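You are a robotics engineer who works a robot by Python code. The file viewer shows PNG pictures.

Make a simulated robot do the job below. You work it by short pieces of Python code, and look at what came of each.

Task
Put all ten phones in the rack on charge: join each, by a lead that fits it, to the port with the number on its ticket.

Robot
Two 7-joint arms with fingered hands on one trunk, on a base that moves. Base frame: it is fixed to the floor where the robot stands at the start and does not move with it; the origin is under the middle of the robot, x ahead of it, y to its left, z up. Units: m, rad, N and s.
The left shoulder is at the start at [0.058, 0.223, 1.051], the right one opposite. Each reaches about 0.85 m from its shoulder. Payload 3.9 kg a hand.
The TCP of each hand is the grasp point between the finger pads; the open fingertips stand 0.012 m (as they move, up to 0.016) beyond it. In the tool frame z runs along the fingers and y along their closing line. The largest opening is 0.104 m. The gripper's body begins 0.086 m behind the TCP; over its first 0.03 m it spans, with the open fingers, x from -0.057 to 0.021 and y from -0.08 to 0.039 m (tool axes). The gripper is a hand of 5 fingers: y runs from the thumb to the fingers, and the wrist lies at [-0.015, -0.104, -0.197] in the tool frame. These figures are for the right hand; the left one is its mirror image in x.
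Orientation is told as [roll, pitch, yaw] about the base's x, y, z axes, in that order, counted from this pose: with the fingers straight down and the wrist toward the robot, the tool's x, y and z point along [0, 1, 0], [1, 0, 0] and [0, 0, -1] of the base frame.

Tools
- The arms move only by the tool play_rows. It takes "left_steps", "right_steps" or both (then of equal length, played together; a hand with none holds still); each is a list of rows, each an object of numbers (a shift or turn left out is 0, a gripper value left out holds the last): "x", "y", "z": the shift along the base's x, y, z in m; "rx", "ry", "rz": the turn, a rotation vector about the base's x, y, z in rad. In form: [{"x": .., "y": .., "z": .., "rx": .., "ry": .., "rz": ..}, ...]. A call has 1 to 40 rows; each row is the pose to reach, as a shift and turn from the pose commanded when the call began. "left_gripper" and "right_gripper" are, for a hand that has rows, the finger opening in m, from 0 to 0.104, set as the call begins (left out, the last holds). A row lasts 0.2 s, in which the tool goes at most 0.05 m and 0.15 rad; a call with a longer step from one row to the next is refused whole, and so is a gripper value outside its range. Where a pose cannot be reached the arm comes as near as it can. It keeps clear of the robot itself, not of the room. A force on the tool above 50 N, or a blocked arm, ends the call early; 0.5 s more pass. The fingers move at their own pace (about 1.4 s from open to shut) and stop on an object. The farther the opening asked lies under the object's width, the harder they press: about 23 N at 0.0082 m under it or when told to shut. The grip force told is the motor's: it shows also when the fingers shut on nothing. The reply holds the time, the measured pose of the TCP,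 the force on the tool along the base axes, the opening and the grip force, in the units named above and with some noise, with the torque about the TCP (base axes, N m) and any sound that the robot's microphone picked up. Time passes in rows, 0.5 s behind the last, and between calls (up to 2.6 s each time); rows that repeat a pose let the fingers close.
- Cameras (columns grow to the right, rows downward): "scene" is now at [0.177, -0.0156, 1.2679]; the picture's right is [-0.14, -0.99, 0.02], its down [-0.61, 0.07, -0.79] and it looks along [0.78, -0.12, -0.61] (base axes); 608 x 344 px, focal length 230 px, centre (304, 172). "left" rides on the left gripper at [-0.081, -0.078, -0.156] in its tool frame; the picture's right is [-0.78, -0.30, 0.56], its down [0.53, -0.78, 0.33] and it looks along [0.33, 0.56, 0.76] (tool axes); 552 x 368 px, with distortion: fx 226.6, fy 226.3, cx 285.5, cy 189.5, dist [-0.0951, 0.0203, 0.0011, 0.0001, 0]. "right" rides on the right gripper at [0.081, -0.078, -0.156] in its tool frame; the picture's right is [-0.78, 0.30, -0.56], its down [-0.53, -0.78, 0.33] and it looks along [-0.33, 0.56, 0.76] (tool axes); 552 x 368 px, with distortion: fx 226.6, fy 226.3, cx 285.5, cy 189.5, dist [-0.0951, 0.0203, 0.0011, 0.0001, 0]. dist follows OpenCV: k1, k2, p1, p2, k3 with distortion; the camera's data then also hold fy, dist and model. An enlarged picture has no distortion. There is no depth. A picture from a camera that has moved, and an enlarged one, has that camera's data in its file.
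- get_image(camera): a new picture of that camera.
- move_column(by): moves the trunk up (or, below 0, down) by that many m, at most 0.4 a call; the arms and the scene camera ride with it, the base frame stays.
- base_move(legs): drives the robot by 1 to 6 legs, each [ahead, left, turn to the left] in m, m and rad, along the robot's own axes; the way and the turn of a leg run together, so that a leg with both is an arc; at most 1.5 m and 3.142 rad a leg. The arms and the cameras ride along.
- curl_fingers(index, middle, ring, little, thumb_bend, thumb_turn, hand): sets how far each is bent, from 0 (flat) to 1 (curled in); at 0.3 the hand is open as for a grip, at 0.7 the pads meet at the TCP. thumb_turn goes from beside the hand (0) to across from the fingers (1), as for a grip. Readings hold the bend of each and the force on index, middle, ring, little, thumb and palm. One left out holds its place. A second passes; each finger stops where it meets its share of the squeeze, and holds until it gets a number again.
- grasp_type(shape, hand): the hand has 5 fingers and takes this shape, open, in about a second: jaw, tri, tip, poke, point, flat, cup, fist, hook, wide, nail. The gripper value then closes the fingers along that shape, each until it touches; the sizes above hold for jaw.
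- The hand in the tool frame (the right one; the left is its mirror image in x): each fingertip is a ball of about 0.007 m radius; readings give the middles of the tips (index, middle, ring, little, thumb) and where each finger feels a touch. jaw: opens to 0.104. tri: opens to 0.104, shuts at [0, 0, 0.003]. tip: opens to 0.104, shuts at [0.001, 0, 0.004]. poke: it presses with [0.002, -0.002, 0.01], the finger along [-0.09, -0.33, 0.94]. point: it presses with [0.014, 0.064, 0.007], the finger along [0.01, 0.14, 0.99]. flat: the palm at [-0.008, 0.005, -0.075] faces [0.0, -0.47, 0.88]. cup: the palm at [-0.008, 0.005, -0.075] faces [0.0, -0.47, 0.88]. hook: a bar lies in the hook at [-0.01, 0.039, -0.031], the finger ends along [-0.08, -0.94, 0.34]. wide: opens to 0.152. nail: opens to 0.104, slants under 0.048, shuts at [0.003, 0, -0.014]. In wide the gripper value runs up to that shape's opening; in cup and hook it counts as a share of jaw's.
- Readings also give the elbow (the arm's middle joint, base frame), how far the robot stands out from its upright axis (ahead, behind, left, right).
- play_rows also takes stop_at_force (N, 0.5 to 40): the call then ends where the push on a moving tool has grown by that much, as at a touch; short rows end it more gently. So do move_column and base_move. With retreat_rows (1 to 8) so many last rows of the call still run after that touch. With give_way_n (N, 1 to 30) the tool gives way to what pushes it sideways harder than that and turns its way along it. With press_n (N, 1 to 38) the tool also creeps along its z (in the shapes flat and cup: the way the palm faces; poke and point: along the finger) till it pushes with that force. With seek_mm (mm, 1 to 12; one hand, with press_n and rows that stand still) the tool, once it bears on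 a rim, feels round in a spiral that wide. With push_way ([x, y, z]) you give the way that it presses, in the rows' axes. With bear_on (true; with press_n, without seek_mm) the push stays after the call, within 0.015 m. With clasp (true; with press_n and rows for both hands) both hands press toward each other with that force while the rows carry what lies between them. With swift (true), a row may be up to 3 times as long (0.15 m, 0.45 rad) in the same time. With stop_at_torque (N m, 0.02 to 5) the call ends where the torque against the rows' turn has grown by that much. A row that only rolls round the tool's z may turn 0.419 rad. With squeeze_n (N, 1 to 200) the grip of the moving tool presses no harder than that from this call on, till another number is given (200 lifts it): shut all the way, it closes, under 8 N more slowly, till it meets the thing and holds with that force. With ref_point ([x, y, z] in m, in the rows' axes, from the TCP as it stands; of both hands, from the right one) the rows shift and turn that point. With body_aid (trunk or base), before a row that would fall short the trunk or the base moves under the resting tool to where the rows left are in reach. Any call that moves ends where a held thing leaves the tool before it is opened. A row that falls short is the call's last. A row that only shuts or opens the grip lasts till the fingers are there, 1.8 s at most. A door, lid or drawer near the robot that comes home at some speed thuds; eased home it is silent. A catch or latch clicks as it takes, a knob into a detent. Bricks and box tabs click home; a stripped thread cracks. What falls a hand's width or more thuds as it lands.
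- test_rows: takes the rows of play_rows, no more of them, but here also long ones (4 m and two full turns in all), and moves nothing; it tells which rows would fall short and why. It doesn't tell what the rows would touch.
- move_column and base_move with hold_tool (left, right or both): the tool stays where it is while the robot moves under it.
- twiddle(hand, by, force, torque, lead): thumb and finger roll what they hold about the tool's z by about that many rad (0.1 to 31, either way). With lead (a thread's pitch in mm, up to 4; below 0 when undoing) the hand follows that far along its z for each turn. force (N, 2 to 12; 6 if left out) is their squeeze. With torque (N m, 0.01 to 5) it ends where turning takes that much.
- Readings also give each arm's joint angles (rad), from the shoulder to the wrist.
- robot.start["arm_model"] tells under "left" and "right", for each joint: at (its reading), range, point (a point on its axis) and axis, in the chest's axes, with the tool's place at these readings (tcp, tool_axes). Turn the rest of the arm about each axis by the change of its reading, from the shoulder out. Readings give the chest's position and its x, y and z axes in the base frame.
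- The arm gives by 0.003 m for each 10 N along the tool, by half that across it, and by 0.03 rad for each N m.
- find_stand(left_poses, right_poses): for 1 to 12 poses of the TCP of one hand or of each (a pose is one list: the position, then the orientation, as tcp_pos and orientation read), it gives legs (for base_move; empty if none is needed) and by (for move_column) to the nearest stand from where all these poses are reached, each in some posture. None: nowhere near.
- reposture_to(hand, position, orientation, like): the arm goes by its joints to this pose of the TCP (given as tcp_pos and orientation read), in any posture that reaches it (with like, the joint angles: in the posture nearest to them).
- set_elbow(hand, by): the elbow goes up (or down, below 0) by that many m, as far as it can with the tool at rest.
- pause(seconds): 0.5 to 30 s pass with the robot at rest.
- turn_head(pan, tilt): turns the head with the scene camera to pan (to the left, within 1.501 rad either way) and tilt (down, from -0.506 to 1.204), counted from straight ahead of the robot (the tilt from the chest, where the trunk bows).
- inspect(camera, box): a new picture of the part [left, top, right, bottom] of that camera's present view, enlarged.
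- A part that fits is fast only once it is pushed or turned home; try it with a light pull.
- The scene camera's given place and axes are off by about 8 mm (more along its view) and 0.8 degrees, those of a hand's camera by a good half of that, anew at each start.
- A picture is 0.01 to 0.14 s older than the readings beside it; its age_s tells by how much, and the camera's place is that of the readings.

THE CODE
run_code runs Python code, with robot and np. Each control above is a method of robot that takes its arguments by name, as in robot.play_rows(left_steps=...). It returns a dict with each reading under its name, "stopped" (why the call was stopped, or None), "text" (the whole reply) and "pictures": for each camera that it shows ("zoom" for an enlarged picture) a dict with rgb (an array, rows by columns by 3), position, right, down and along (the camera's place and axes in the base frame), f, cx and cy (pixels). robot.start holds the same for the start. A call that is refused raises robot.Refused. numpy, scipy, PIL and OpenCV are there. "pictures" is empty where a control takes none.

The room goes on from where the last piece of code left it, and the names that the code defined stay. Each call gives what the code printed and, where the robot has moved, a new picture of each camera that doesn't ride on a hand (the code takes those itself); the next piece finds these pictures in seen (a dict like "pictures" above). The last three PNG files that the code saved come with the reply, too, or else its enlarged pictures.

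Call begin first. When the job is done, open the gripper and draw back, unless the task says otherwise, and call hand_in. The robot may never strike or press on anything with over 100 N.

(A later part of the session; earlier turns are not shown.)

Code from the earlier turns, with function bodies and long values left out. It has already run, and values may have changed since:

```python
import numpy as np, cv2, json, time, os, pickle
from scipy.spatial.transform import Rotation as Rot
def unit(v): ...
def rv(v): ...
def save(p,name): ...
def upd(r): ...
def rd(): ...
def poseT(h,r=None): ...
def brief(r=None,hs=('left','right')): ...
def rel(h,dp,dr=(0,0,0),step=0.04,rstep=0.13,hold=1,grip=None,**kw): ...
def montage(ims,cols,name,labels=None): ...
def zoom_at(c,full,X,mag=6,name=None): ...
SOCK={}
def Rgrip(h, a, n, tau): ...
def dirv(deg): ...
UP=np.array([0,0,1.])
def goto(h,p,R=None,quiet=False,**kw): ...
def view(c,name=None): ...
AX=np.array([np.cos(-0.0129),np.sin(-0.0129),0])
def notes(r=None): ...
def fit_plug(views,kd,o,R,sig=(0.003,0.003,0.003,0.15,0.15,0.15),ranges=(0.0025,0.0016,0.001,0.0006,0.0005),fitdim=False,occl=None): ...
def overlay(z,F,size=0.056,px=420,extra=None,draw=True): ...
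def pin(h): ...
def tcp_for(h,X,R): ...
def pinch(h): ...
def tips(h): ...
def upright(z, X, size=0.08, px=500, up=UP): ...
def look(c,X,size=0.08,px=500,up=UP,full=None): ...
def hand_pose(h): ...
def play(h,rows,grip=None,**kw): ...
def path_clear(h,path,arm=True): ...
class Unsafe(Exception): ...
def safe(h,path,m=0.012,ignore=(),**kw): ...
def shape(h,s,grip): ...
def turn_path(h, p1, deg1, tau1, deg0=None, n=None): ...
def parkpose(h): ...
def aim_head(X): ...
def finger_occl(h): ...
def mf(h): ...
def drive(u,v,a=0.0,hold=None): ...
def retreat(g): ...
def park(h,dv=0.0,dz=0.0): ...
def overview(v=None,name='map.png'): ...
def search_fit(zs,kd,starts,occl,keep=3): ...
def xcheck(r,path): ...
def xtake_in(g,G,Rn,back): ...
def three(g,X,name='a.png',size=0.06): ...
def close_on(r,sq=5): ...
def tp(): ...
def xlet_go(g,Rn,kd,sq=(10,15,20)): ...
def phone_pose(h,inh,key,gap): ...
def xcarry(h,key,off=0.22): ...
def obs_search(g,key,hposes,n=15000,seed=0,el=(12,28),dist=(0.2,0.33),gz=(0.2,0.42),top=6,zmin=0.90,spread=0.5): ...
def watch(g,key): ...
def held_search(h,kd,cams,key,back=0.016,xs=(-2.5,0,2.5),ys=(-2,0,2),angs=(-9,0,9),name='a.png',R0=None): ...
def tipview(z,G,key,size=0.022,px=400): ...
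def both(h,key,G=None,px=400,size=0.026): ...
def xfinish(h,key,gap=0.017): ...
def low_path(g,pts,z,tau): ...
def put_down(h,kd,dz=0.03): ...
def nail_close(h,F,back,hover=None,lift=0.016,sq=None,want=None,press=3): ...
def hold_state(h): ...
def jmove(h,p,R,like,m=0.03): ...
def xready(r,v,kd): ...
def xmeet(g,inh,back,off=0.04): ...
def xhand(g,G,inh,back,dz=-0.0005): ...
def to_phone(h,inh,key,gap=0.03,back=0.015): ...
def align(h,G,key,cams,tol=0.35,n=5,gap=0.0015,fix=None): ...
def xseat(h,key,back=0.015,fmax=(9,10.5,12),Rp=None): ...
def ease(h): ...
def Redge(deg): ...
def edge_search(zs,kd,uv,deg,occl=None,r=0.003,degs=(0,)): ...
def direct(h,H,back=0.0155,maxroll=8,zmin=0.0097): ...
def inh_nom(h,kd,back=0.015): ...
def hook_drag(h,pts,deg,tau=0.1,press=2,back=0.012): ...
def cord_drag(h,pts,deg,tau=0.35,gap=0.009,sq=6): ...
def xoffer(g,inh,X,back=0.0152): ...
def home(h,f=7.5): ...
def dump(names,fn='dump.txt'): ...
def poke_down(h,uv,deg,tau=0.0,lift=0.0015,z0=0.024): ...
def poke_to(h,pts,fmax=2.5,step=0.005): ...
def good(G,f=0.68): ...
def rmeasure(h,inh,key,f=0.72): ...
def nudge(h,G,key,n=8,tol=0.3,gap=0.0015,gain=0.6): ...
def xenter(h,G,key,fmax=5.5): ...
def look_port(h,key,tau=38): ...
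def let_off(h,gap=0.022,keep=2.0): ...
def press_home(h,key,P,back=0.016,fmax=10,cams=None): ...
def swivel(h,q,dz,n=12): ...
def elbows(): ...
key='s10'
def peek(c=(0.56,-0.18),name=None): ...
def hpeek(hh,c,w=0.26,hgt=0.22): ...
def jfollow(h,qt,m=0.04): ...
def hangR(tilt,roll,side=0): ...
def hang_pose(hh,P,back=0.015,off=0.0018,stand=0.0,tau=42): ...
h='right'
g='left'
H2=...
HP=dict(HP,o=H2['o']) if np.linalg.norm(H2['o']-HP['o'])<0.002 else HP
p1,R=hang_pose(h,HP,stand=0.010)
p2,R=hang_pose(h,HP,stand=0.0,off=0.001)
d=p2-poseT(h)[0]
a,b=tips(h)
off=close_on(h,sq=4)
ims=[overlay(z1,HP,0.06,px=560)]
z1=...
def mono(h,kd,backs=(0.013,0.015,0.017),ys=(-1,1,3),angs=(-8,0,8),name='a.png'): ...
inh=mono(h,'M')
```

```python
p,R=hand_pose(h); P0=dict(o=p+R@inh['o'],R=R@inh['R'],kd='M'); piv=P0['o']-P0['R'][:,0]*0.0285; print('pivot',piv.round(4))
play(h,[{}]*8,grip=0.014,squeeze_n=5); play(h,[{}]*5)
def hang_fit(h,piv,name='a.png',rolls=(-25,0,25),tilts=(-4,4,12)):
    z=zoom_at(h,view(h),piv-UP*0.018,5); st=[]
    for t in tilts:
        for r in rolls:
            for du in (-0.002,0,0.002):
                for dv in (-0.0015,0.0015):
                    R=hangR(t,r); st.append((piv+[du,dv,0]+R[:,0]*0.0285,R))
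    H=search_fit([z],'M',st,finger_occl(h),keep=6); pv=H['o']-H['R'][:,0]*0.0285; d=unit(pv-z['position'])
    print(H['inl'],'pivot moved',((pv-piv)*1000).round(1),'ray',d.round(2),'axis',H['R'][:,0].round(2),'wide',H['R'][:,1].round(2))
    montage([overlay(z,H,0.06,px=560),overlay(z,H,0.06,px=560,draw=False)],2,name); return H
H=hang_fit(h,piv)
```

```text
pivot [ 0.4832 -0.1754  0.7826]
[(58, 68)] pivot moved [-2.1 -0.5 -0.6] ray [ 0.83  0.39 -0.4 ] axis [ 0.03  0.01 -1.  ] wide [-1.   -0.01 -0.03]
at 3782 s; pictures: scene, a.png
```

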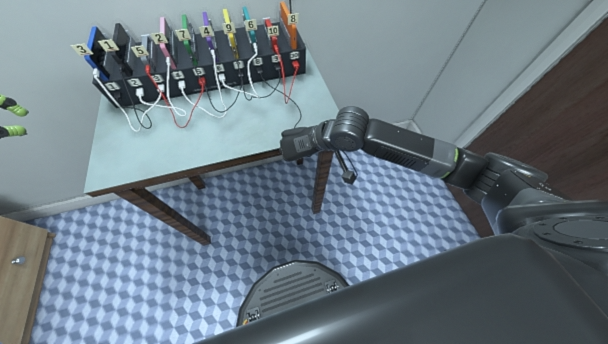

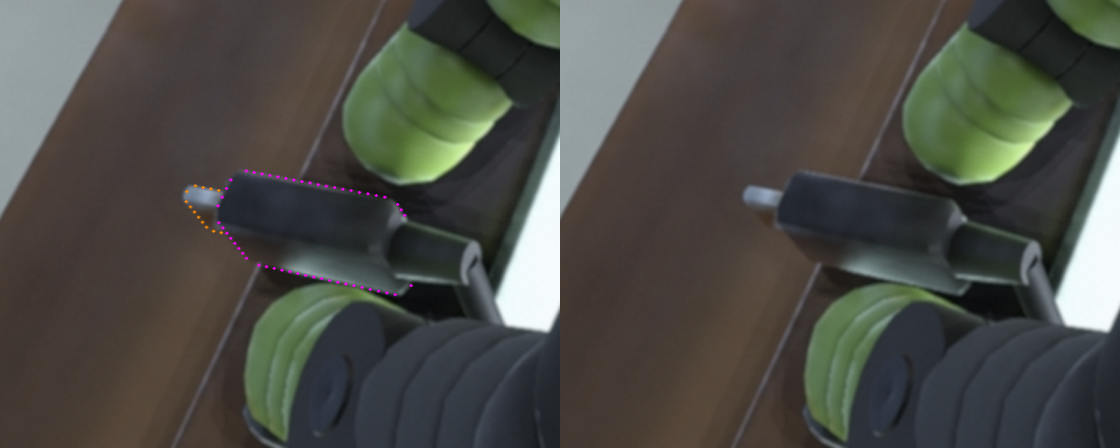

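```python
zA=zoom_at(h,view(h),H['o']-H['R'][:,0]*0.01,5); occA=None
p1,R=hang_pose(h,H,back=0.0155,off=0.0,stand=0.006); goto(h,p1,R,step=0.004,rstep=0.05,hold=4); print(mf(h).round(1))
zB=zoom_at(h,view(h),H['o']-H['R'][:,0]*0.01,5); d=unit(H['o']-zB['position'])
HB=search_fit([zA,zB],'M',[(H['o']+d*s*0.001,H['R']) for s in(-4,-2,0,2,4)],None,keep=4); print(HB['inl'],((HB['o']-H['o'])*1000).round(1),HB['R'][:,0].round(2),HB['R'][:,1].round(2),HB['sd'].round(4))
a,b=tips(h); print('tips in plug',((a-HB['o'])@HB['R']*1000).round(1),((b-HB['o'])@HB['R']*1000).round(1))
montage([overlay(zA,HB,0.06,px=560),overlay(zB,HB,0.06,px=560)],2,'a.png')
```

```text
[-0.  -0.1 -0.1]
[(51, 66), (57, 69)] [ 2.7  1.1 -1.7] [-0.01 -0.   -1.  ] [-1.   -0.03  0.01] [0.0002 0.0004 0.0002 0.0125 0.0079 0.0182]
tips in plug [-18.7   6.2  12.9] [-19.2   8.2 -17.1]
at 3785 s; pictures: scene, a.png
```

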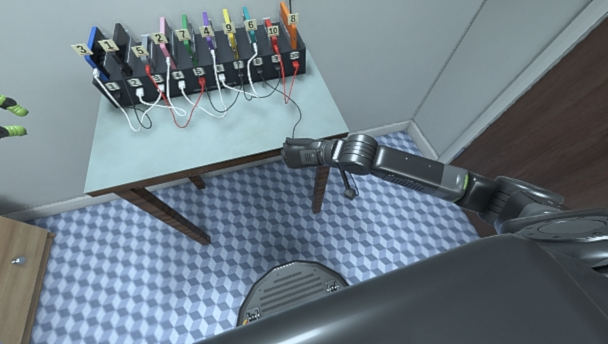

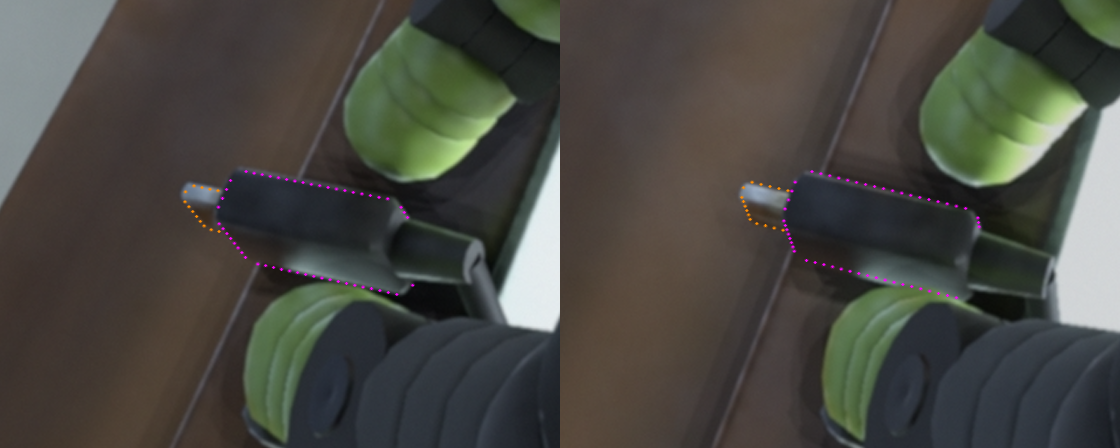

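```python
HC=dict(HB,o=(HB['o']*0.7+H['o']*0.3))
p2,R=hang_pose(h,HC,back=0.0152,off=0.0); d=p2-poseT(h)[0]
for k in range(4):
    rel(h,d/4,step=0.003,hold=3); f=mf(h); print(k,f.round(1),rd().get(h+'_touch'),pinch(h).round(4))
    if np.linalg.norm(f)>1.0: break
a,b=tips(h); print('tips in plug',((a-HC['o'])@HC['R']*1000).round(1),((b-HC['o'])@HC['R']*1000).round(1))
off=close_on(h,sq=4); play(h,[{}]*4,squeeze_n=7); hold_state(h); inh=mono(h,'M',ys=(-2,0,2))
```

```text
0 [ 0.1 -0.4 -0.4] None [ 0.4782 -0.1751  0.7705]
1 [0.1 0.  0.1] None [ 0.481  -0.1747  0.7705]
2 [ 0.  -0.   0.1] None [ 0.4819 -0.1738  0.7697]
3 [ 0.  -0.  -0.1] None [ 0.4831 -0.173   0.7682]
tips in plug [-15.7  -0.5  16.5] [-16.3   1.5 -13.5]
receiver closed 0.0008 [4.0, 4.2] [-0.1 -0.1 -0. ] contact-centre [[-0.6, -4.8, -0.9], [0.2, 6.0, -0.9]] giver [0.0, 0.0] 
right gap 0.0022 [6.8, 6.8] [[0.3, 3.4, 3.8], [0.8, -4.2, 2.6]] [[0.8, 6.9, 4.5], [-0.3, -9.1, 3.5]]
mono [(41, 45)] raw pinch [-14.8   0.5  -1.3] constrained [-14.2  -2.    0. ] rot [-0.   5.8  2.6]
at 3791 s; pictures: scene, a.png
```

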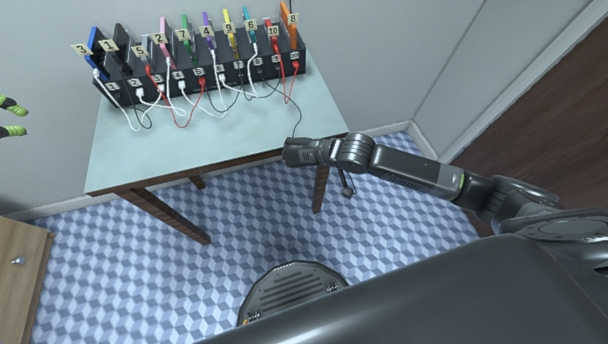

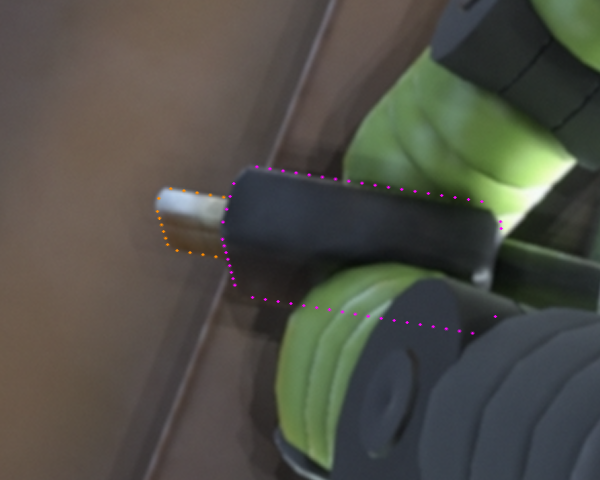

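```python
for s in (10,15): play(h,[{}]*4,squeeze_n=s)
hold_state(h)
if rd()[h+'_finger forces'][0]<6: raise Unsafe('weak hold')
rel(h,[-0.006,0,0.06],step=0.012,hold=2); print(mf(h).round(1))
def at(X,deg,tau): R=Rgrip(h,dirv(deg),UP,np.radians(tau)); return tcp_for(h,X,R),R
safe(h,[at([0.52,-0.19,0.89],165,-15),at([0.56,-0.21,0.92],130,5)],step=0.015,rstep=0.09,hold=2,m=0.01); print(mf(h).round(1),rd()[h+'_joint angles']); hold_state(h)
drive(0.15,-0.048,hold=h); print(rd()[h+'_joint angles'],rd()[g+'_joint angles'])
path=[at([0.59,-0.23,0.93],90,20),at([0.62,-0.25,0.935],45,32),at([0.645,-0.26,0.935],0,42)]
w,e,qq=path_clear(h,path); print({a:(round(v[0],3),v[1]) for a,v in w.items() if v[0]<0.06},e,qq.round(2)); aim_head([0.65,-0.24,0.85])
```

```text
right gap 0.001 [14.4, 14.4] [[1.8, 2.5, 4.4], [1.2, -3.9, 3.7]] [[3.4, 6.1, 4.0], [0.7, -8.8, 2.9]]
[-0.1 -0.  -0.2]
[ 0.3 -0.2 -0.1] [1.011, 0.621, -0.679, 1.67, 1.133, -1.396, 0.038]
right gap 0.0014 [15.2, 15.2] [[1.9, 3.3, 3.8], [1.3, -4.4, 3.5]] [[3.4, 6.6, 4.2], [1.6, -9.1, 3.1]]
base [ 0.1476 -0.0467 -0.0035] 
[0.77, 0.885, -0.567, 2.201, 1.173, -1.408, 0.291] [0.49, 0.702, 0.379, 2.026, 1.255, -1.573, 0.298]
{} 2.274867895985817e-05 [ 0.51  0.04 -0.42  2.11 -0.74 -2.01  1.73]
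at 3803 s; pictures: scene
```

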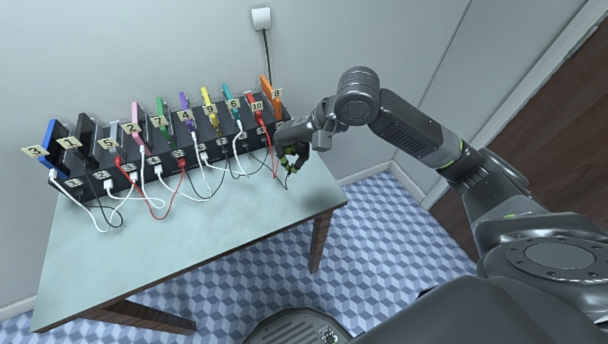

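```python
safe(h,[at([0.60,-0.23,0.93],90,20),at([0.65,-0.25,0.935],45,32),at([0.675,-0.26,0.93],15,38)],step=0.015,rstep=0.09,hold=2,m=0.01); print(mf(h).round(1),rd()[h+'_joint angles'])
inh=inh_nom(h,'M',0.015); G=to_phone(h,inh,key,back=0.015); print(G['err'],rd()[g+'_joint angles'])
```

```text
[ 0.1 -0.1 -0. ] [0.717, 0.438, -0.628, 2.094, -0.113, -2.012, 1.977]
[0.689, 0.18, -0.518, 1.806, -0.489, -1.934, 1.998] [ 0.5 -0.1 -0.2]
right gap 0.0002 [14.2, 14.2] [[0.8, 2.6, 4.1], [1.1, -3.9, 4.0]] [[1.3, 6.1, 3.8], [1.5, -9.1, 3.0]]
search [(44, 46), (35, 42)] pinch in plug [-15.2  -0.5  -0.2]
  tip-socket mm (in,left,up) [-30.37   0.65   1.91] rot deg (roll,pitch,yaw) [-0.3 -1.8  4.8]
(array([-30.3673,   0.6488,   1.9081]), array([-0.2524, -1.8393,  4.8103])) [0.735, 0.218, -0.522, 1.616, 1.396, -1.37, 1.691]
at 3817 s; pictures: scene, a.png
```

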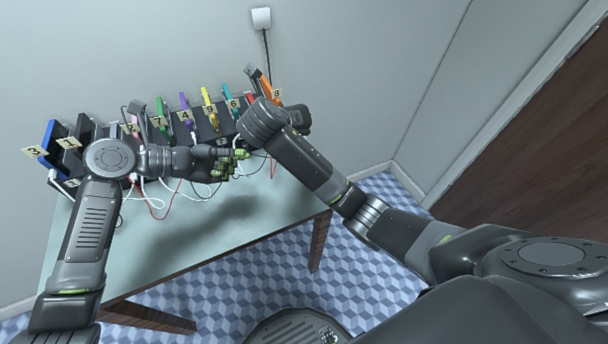

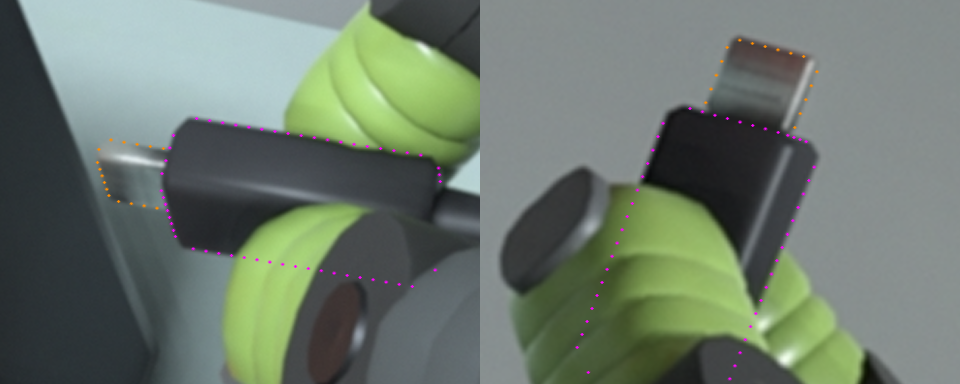

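```python
G,res=xenter(h,G,key); hold_state(h); snap=res[1] or (not res[2] and xseat(h,key,back=0.0152)); print('snap',snap); hold_state(h)
```

```text
seated room {'rack': (0.026, 0), 'phones': (-0.0, 0), 'tickets': (0.008, 0), 's9': (0.016, 2)} q [ 0.81  0.11 -0.5   1.55 -0.5  -1.9   2.05] 0.0
  m [-6.53  0.24  0.22] [-0.1 -1.1  0.9] [(45, 47), (43, 46)] [ 0.2 -0.2  0.2] [2.1 1.5] 
  m [-2.99 -0.   -0.8 ] [-0.2 -0.6  0.5] [(40, 45), (45, 45)] [-0.  -0.1  0. ] [2.1 1.5] 
  m [-1.62  0.28 -0.21] [-0.1  0.1 -0.1] [(40, 46), (40, 42)] [ 0.2  0.1 -0.3] [2.1 1.5] 
push  -0.6:[-0.9, -0.3, 0.4]  0.4:[-1.2, 0.4, -0.1]  1.4:[-1.6, -0.2, 0.1]  2.4:[-3.4, 0.1, -0.3]  3.4:[-4.7, -0.3, 0.3]  4.4:[-3.5, -0.2, -0.4]  5.4:[-5.7, -0.3, 0.6]
right gap 0.001 [15.3, 15.2] [[0.3, 2.9, 4.1], [0.9, -3.3, 3.3]] [[1.6, 7.3, 4.4], [0.7, -8.2, 2.7]]
  fix right [ 0.3  0.1  0.   0.  -0.1  0. ] n 1 worst 0.0
   FEW LANDMARKS   fix right [ 0.3  0.1  0.   0.  -0.1  0. ] [('l10', 0.95, 0.0)] [('l9', 0.69)]

  fix left [ 1.2  0.7 -0.1  0.2 -0.2  0.3] n 1 worst 0.0
   FEW LANDMARKS   fix left [ 1.2  0.7 -0.1  0.2 -0.2  0.3] [('l8', 0.8, 0.0)] [('l10', 0.45), ('l9', 0.3)]

  tip-socket mm (in,left,up) [ 2.6  -0.11 -0.48] rot deg (roll,pitch,yaw) [ 0.9 -1.1  0.2]
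  fit [(26, 32), (29, 29)]
push  1.0:[-6.9, -0.4, -0.3]  2.0:[-8.2, 0.0, -0.4]  3.0:[-6.1, 0.4, -0.3] heard: snap
snap True
right gap 0.001 [15.3, 15.3] [[1.1, 3.1, 4.9], [1.1, -2.6, 3.4]] [[1.6, 7.3, 4.4], [0.7, -8.2, 2.7]]
at 3831 s; pictures: scene, a.png, b.png
```

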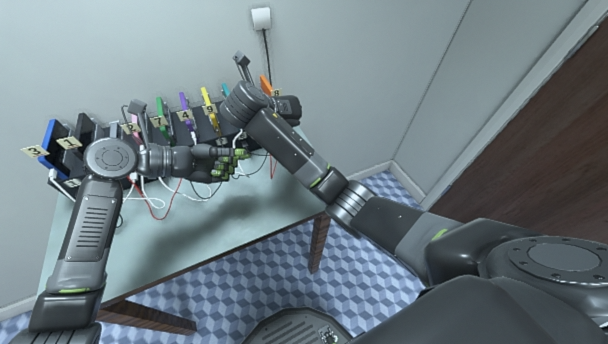

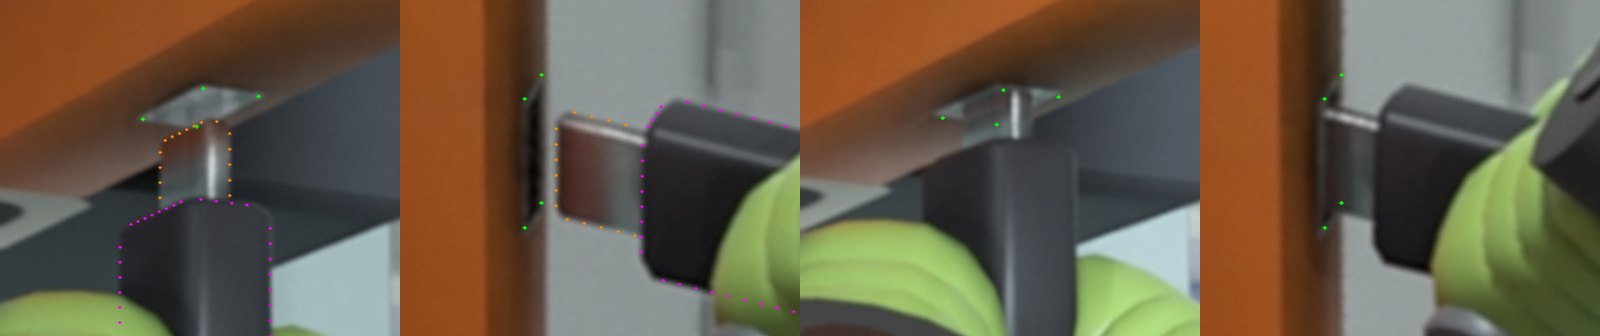

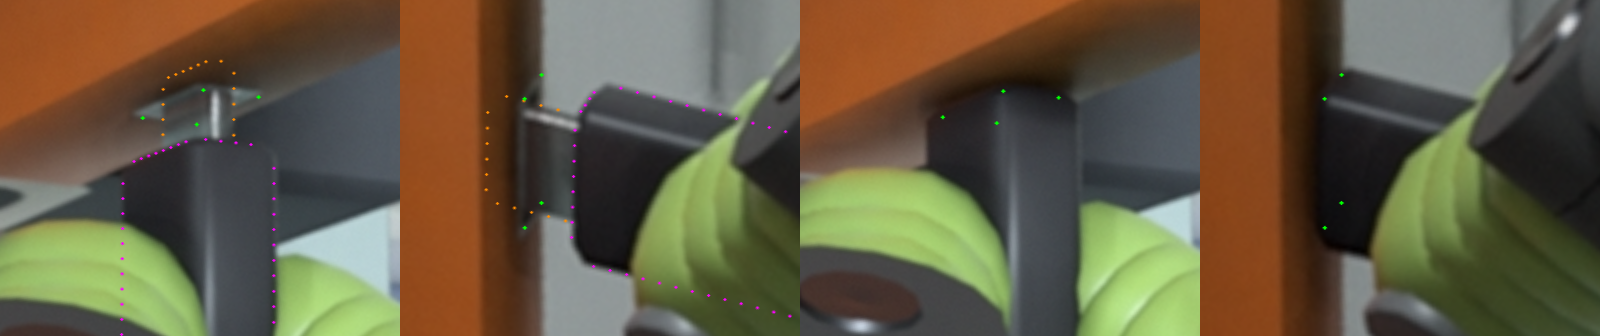

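```python
home(h); ease(h); xfinish(h,key)
retreat(g); park(h,0.1,0.04); p,R=parkpose(g); safe(g,[(p+[0,0.05,0.04],R)],ignore=('room',)); elbows(); drive(0.15,0.0); park('right',0.2,0.04); park('left',0.2,0.04); elbows(); overview()
```

```text
home [-5.6, -7.9]
eased [-7.9 -0.1 -0.8]
pushed 8.9 pull [-4.7 -4.4 -2.6 -1.1  0.3  0.4 -0.4 -0.9 -1.  -2.4] 
[0.7 0.8 0.2] 
left [0.559, 0.951, -0.079, 2.232, 1.171, -1.227, 0.73] [0.29 0.44 0.98]
right [0.539, 0.611, 0.293, 2.135, 1.147, -1.618, 0.408] [ 0.32 -0.46  0.91]
base [0.1507 0.0027 0.0015] 
left [0.271, 1.059, 0.356, 1.902, 1.553, -1.236, 0.223] [0.23 0.51 0.99]
right [0.499, 0.716, 0.473, 1.906, 1.3, -1.623, 0.166] [ 0.3  -0.44  0.93]
at 3861 s; pictures: scene, a.png, map.png
```

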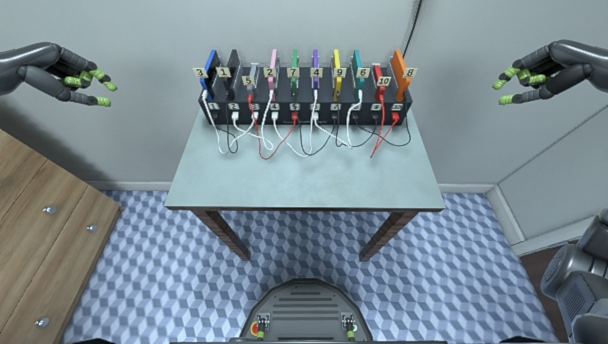

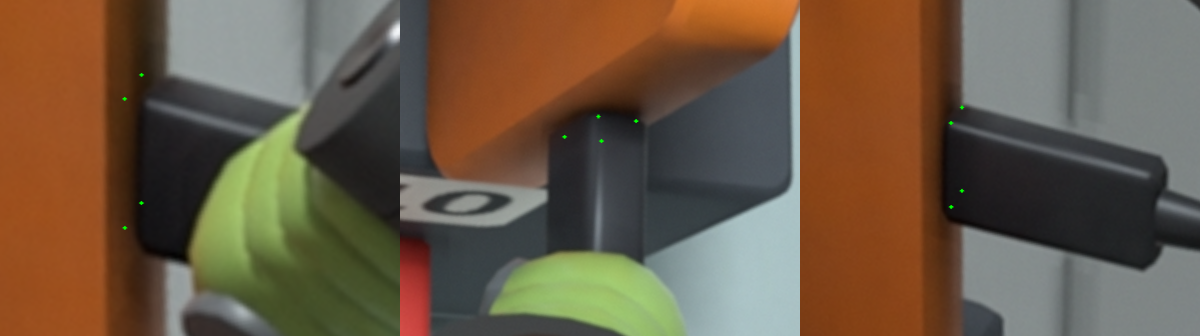

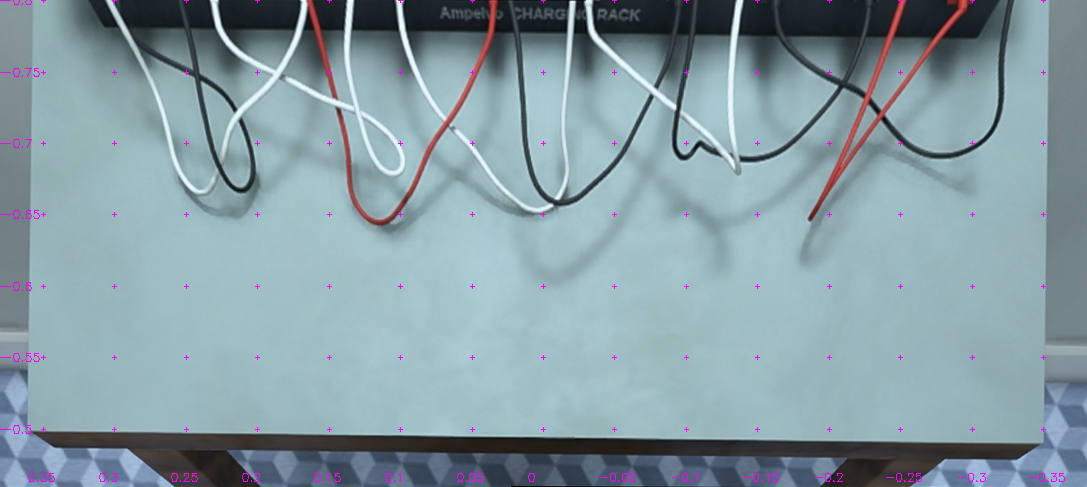

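```python
h='right'; g='left'
p,R=parkpose(g); safe(g,[(p+[-0.03,0.0,0.04],R)],ignore=('room',)); 
drive(0.15,0.0); shape(h,'tip',0.02)
R=Rgrip(h,AX,UP,np.radians(22)); p=tcp_for(h,[0.69,-0.24,0.965],R)
safe(h,turn_path(h,p+[-0.02,0,0.02],0,np.radians(22))+[(p,R)],m=0.015,hold=3); print(rd()[h+'_joint angles'])
SV={}
def survey(keys,c='right'):
    full=view(c)
    for k in keys:
        X=SOCK[k]-AX*0.006; z=zoom_at(c,full,X,6); SV[k]=upright(z,X,0.036,320,up=AX).copy(); cv2.putText(SV[k],k,(5,22),cv2.FONT_HERSHEY_SIMPLEX,0.8,(255,255,0),2)
    print(keys,full['position'].round(3))
survey(['s9','s10','p9','p10'])
for v,ks in((0.12,(7,8)),(0.24,(5,6)),(0.36,(3,4)),(0.48,(1,2))):
    drive(0.15,v); survey([a+str(i) for a in'sp' for i in ks])
montage([SV['s%d'%i] for i in range(1,11)],5,'a.png'); montage([SV['p%d'%i] for i in range(1,11)],5,'b.png')
```

```text
base [ 0.1495 -0.0031  0.0025] 
[1.787, 0.625, -1.742, 1.766, 1.082, -1.916, 2.766]
['s9', 's10', 'p9', 'p10'] [ 0.709 -0.159  1.144]
base [ 0.1516  0.1212 -0.0035] 
['s7', 's8', 'p7', 'p8'] [ 0.709 -0.038  1.143]
base [0.1496 0.2434 0.0015] 
['s5', 's6', 'p5', 'p6'] [0.707 0.082 1.144]
base [0.1502 0.3575 0.0015] 
['s3', 's4', 'p3', 'p4'] [0.707 0.199 1.144]
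base [ 0.1518  0.482  -0.0025] 
['s1', 's2', 'p1', 'p2'] [0.707 0.321 1.144]
at 3879 s; pictures: scene, a.png, b.png
```

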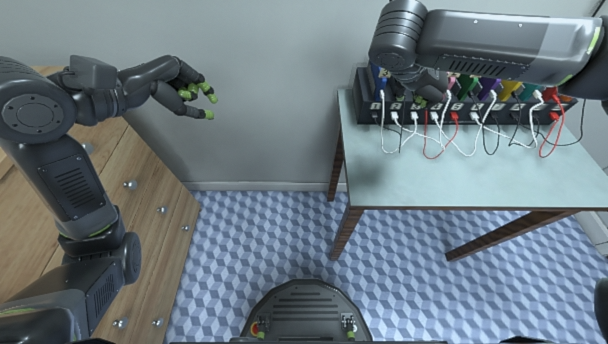

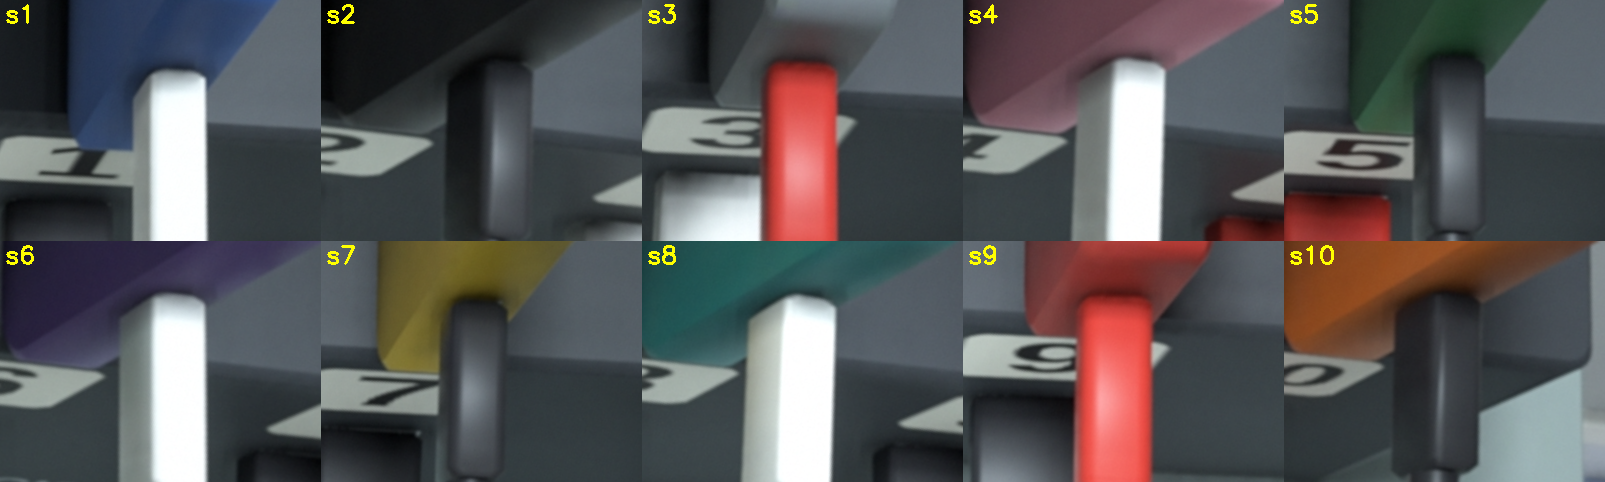

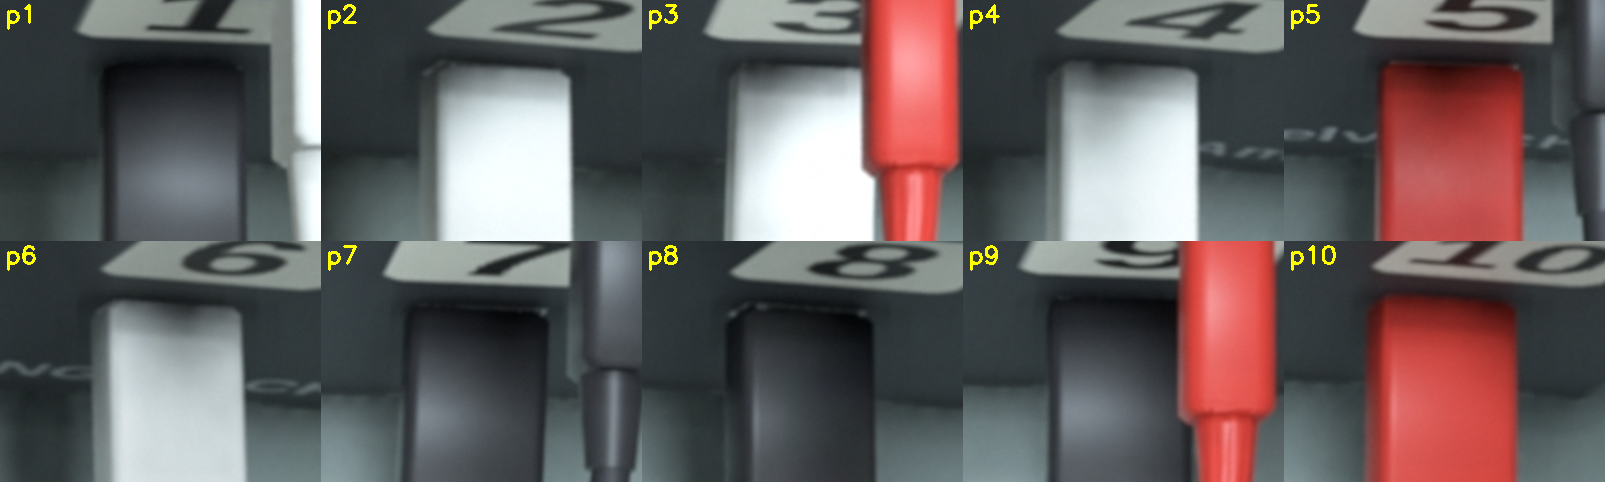

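```python
p0,R0_=poseT(h); safe(h,[(p0+[-0.07,0,0.03],R0_)],hold=0); drive(0.15,0.17); park(h,0.18,0.04); park(g,0.18,0.04); elbows()
ims=[]
for v,vc in((0.17,0.19),(0.0,0.0),(-0.17,-0.19)):
    drive(0.15,v); aim_head([0.74,vc,0.88]); ims.append(look('scene',[0.735,vc,0.875],0.30,px=1000)[0])
for i,im in enumerate(ims): save(im,'f%d.png'%i)
```

```text
base [ 0.1523  0.1712 -0.0015] 
left [0.55, 0.635, 0.454, 1.939, 1.229, -1.679, 0.183] [0.31 0.59 0.92]
right [2.175, 1.625, -1.984, 1.953, 1.897, -0.668, 0.206] [ 0.19 -0.38  1.13]
base [0.1453 0.1694 0.0025] 
base [ 0.1506 -0.0051  0.0045] 
base [ 0.1531 -0.1686 -0.0015]
at 3896 s; pictures: scene, f0.png, f1.png, f2.png
```

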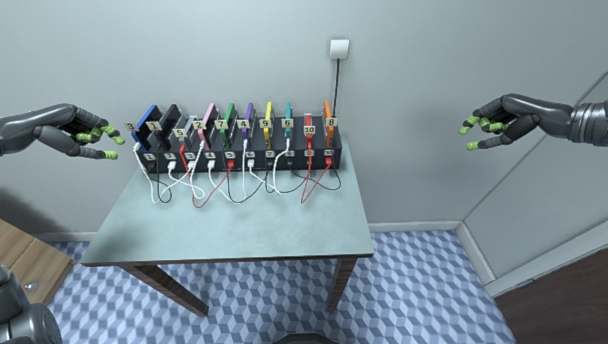

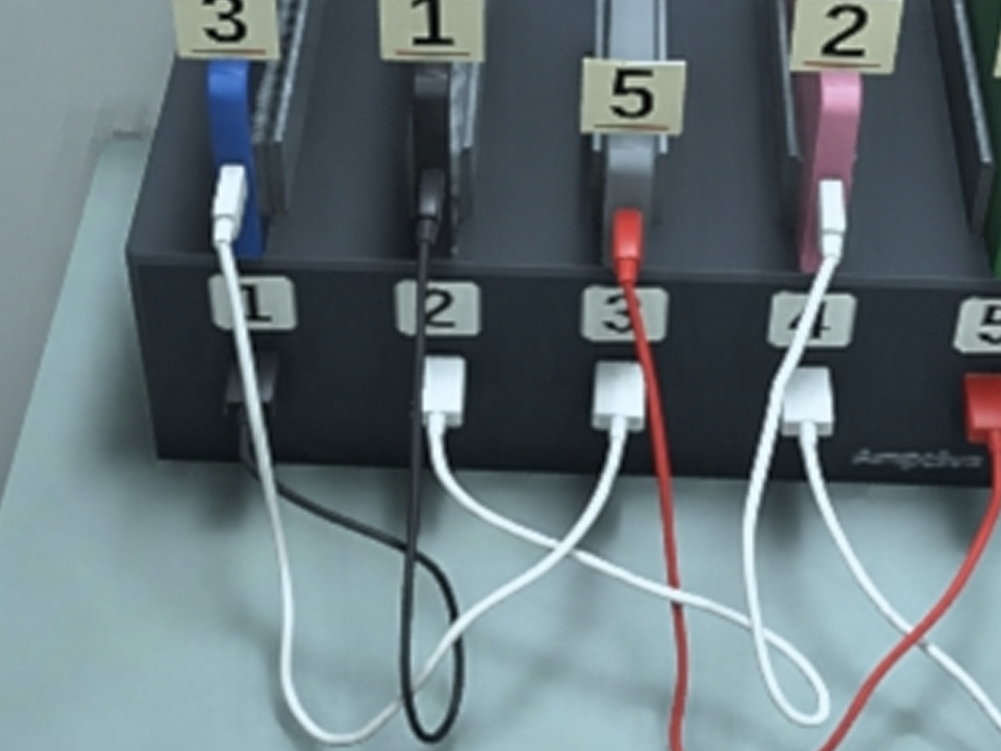

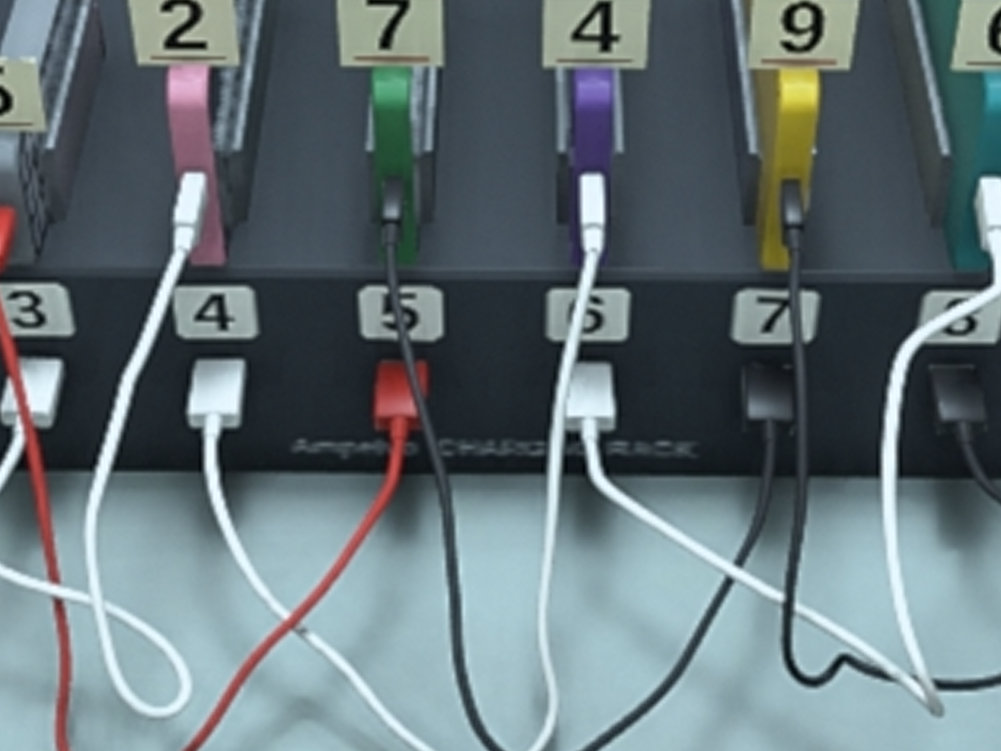

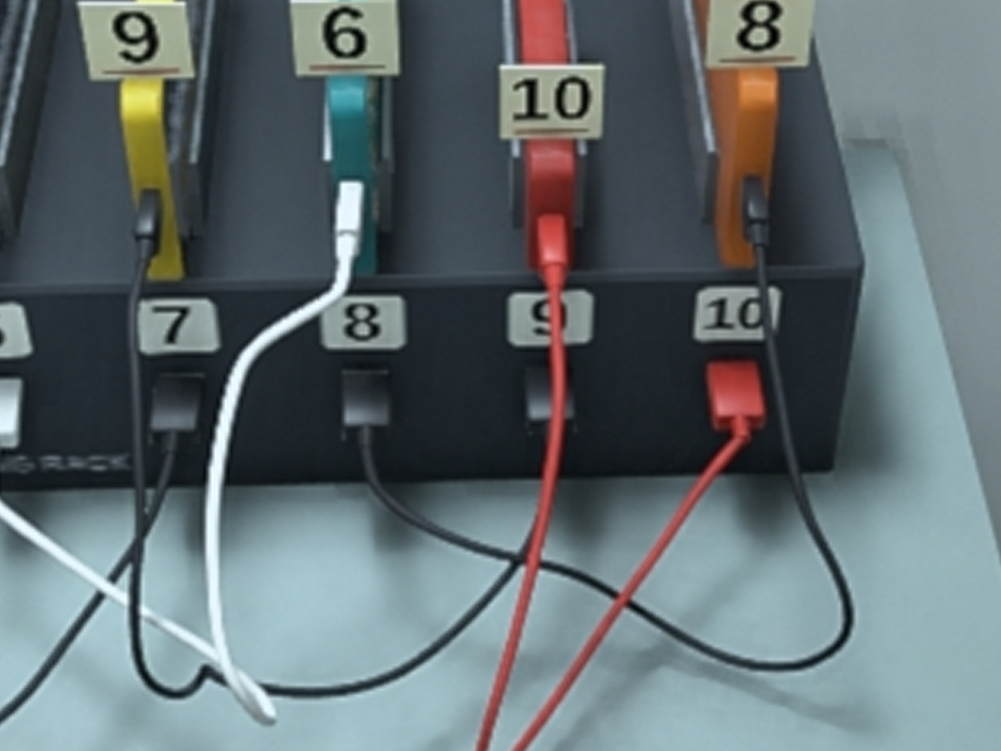

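```python
drive(0.0,0.0)
for a in('left','right'):
    upd(robot.grasp_type(shape='jaw',hand=a)); play(a,[{}]*7,grip=0.1)
upd(robot.pause(seconds=5)); print(notes()); brief()
aim_head([0.74,0,0.88]); full=view('scene')
save(look('scene',[0.72,0,0.88],0.74,px=1500,full=full)[0][250:900],'a.png')
```

```text
base [-0.0017  0.0006 -0.0035] 

left p [0.4641 0.3514 1.0387] rpy [-0.5   -0.299 -0.103] F [0.1 0.7 0.2] gap 0.0976 grip 0.0 q [0.55, 0.635, 0.452, 1.941, 1.227, -1.679, 0.185]
right p [ 0.4606 -0.3483  1.0376] rpy [ 0.503 -0.299  0.091] F [ 0.4 -0.6 -0.4] gap 0.0974 grip 0.1 q [2.175, 1.625, -1.984, 1.951, 1.899, -0.67, 0.202]
at 3910 s; pictures: scene, a.png
```

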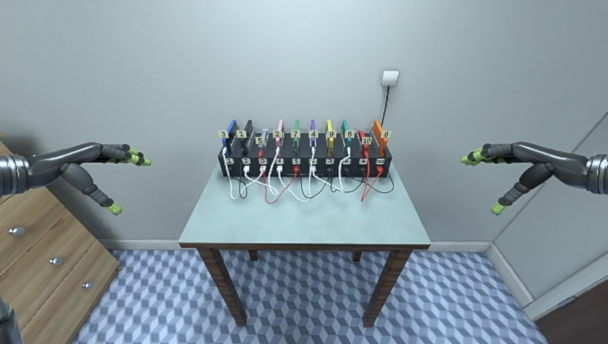

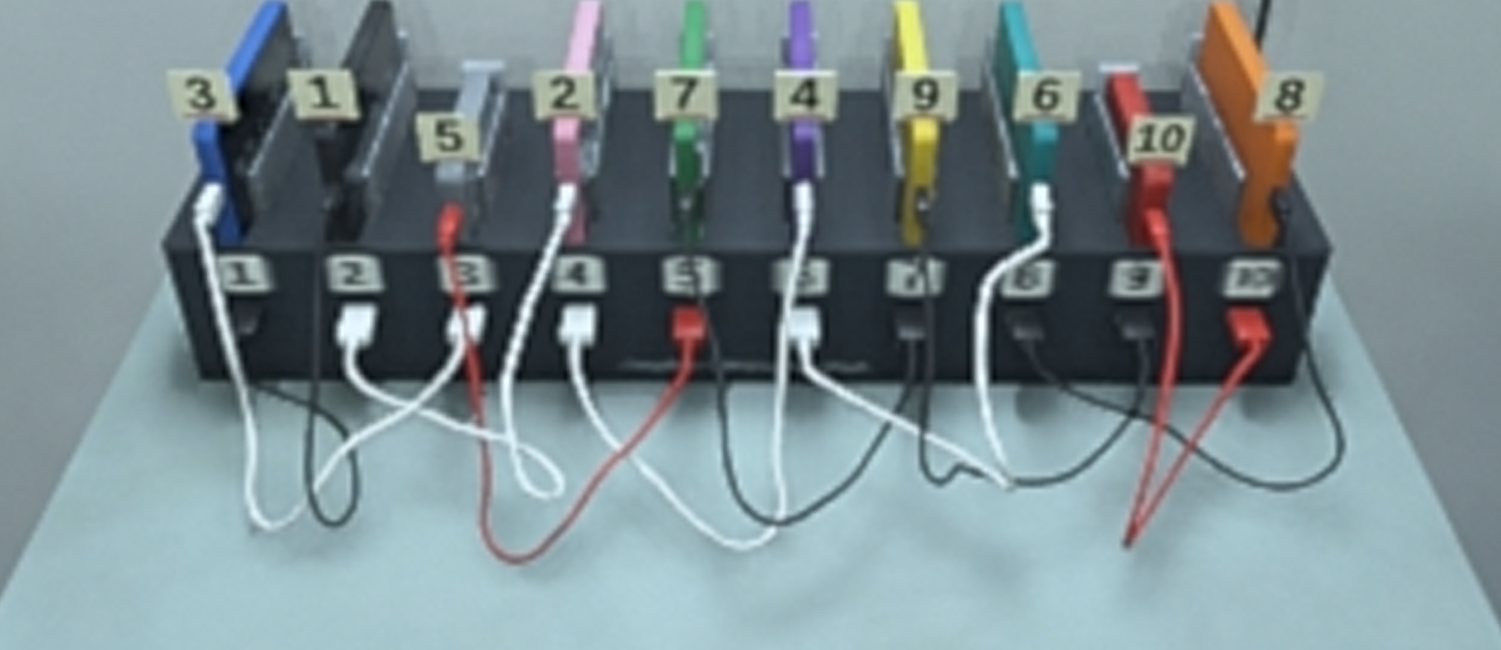

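Request:
hand_in()

```text
Handed in.
```

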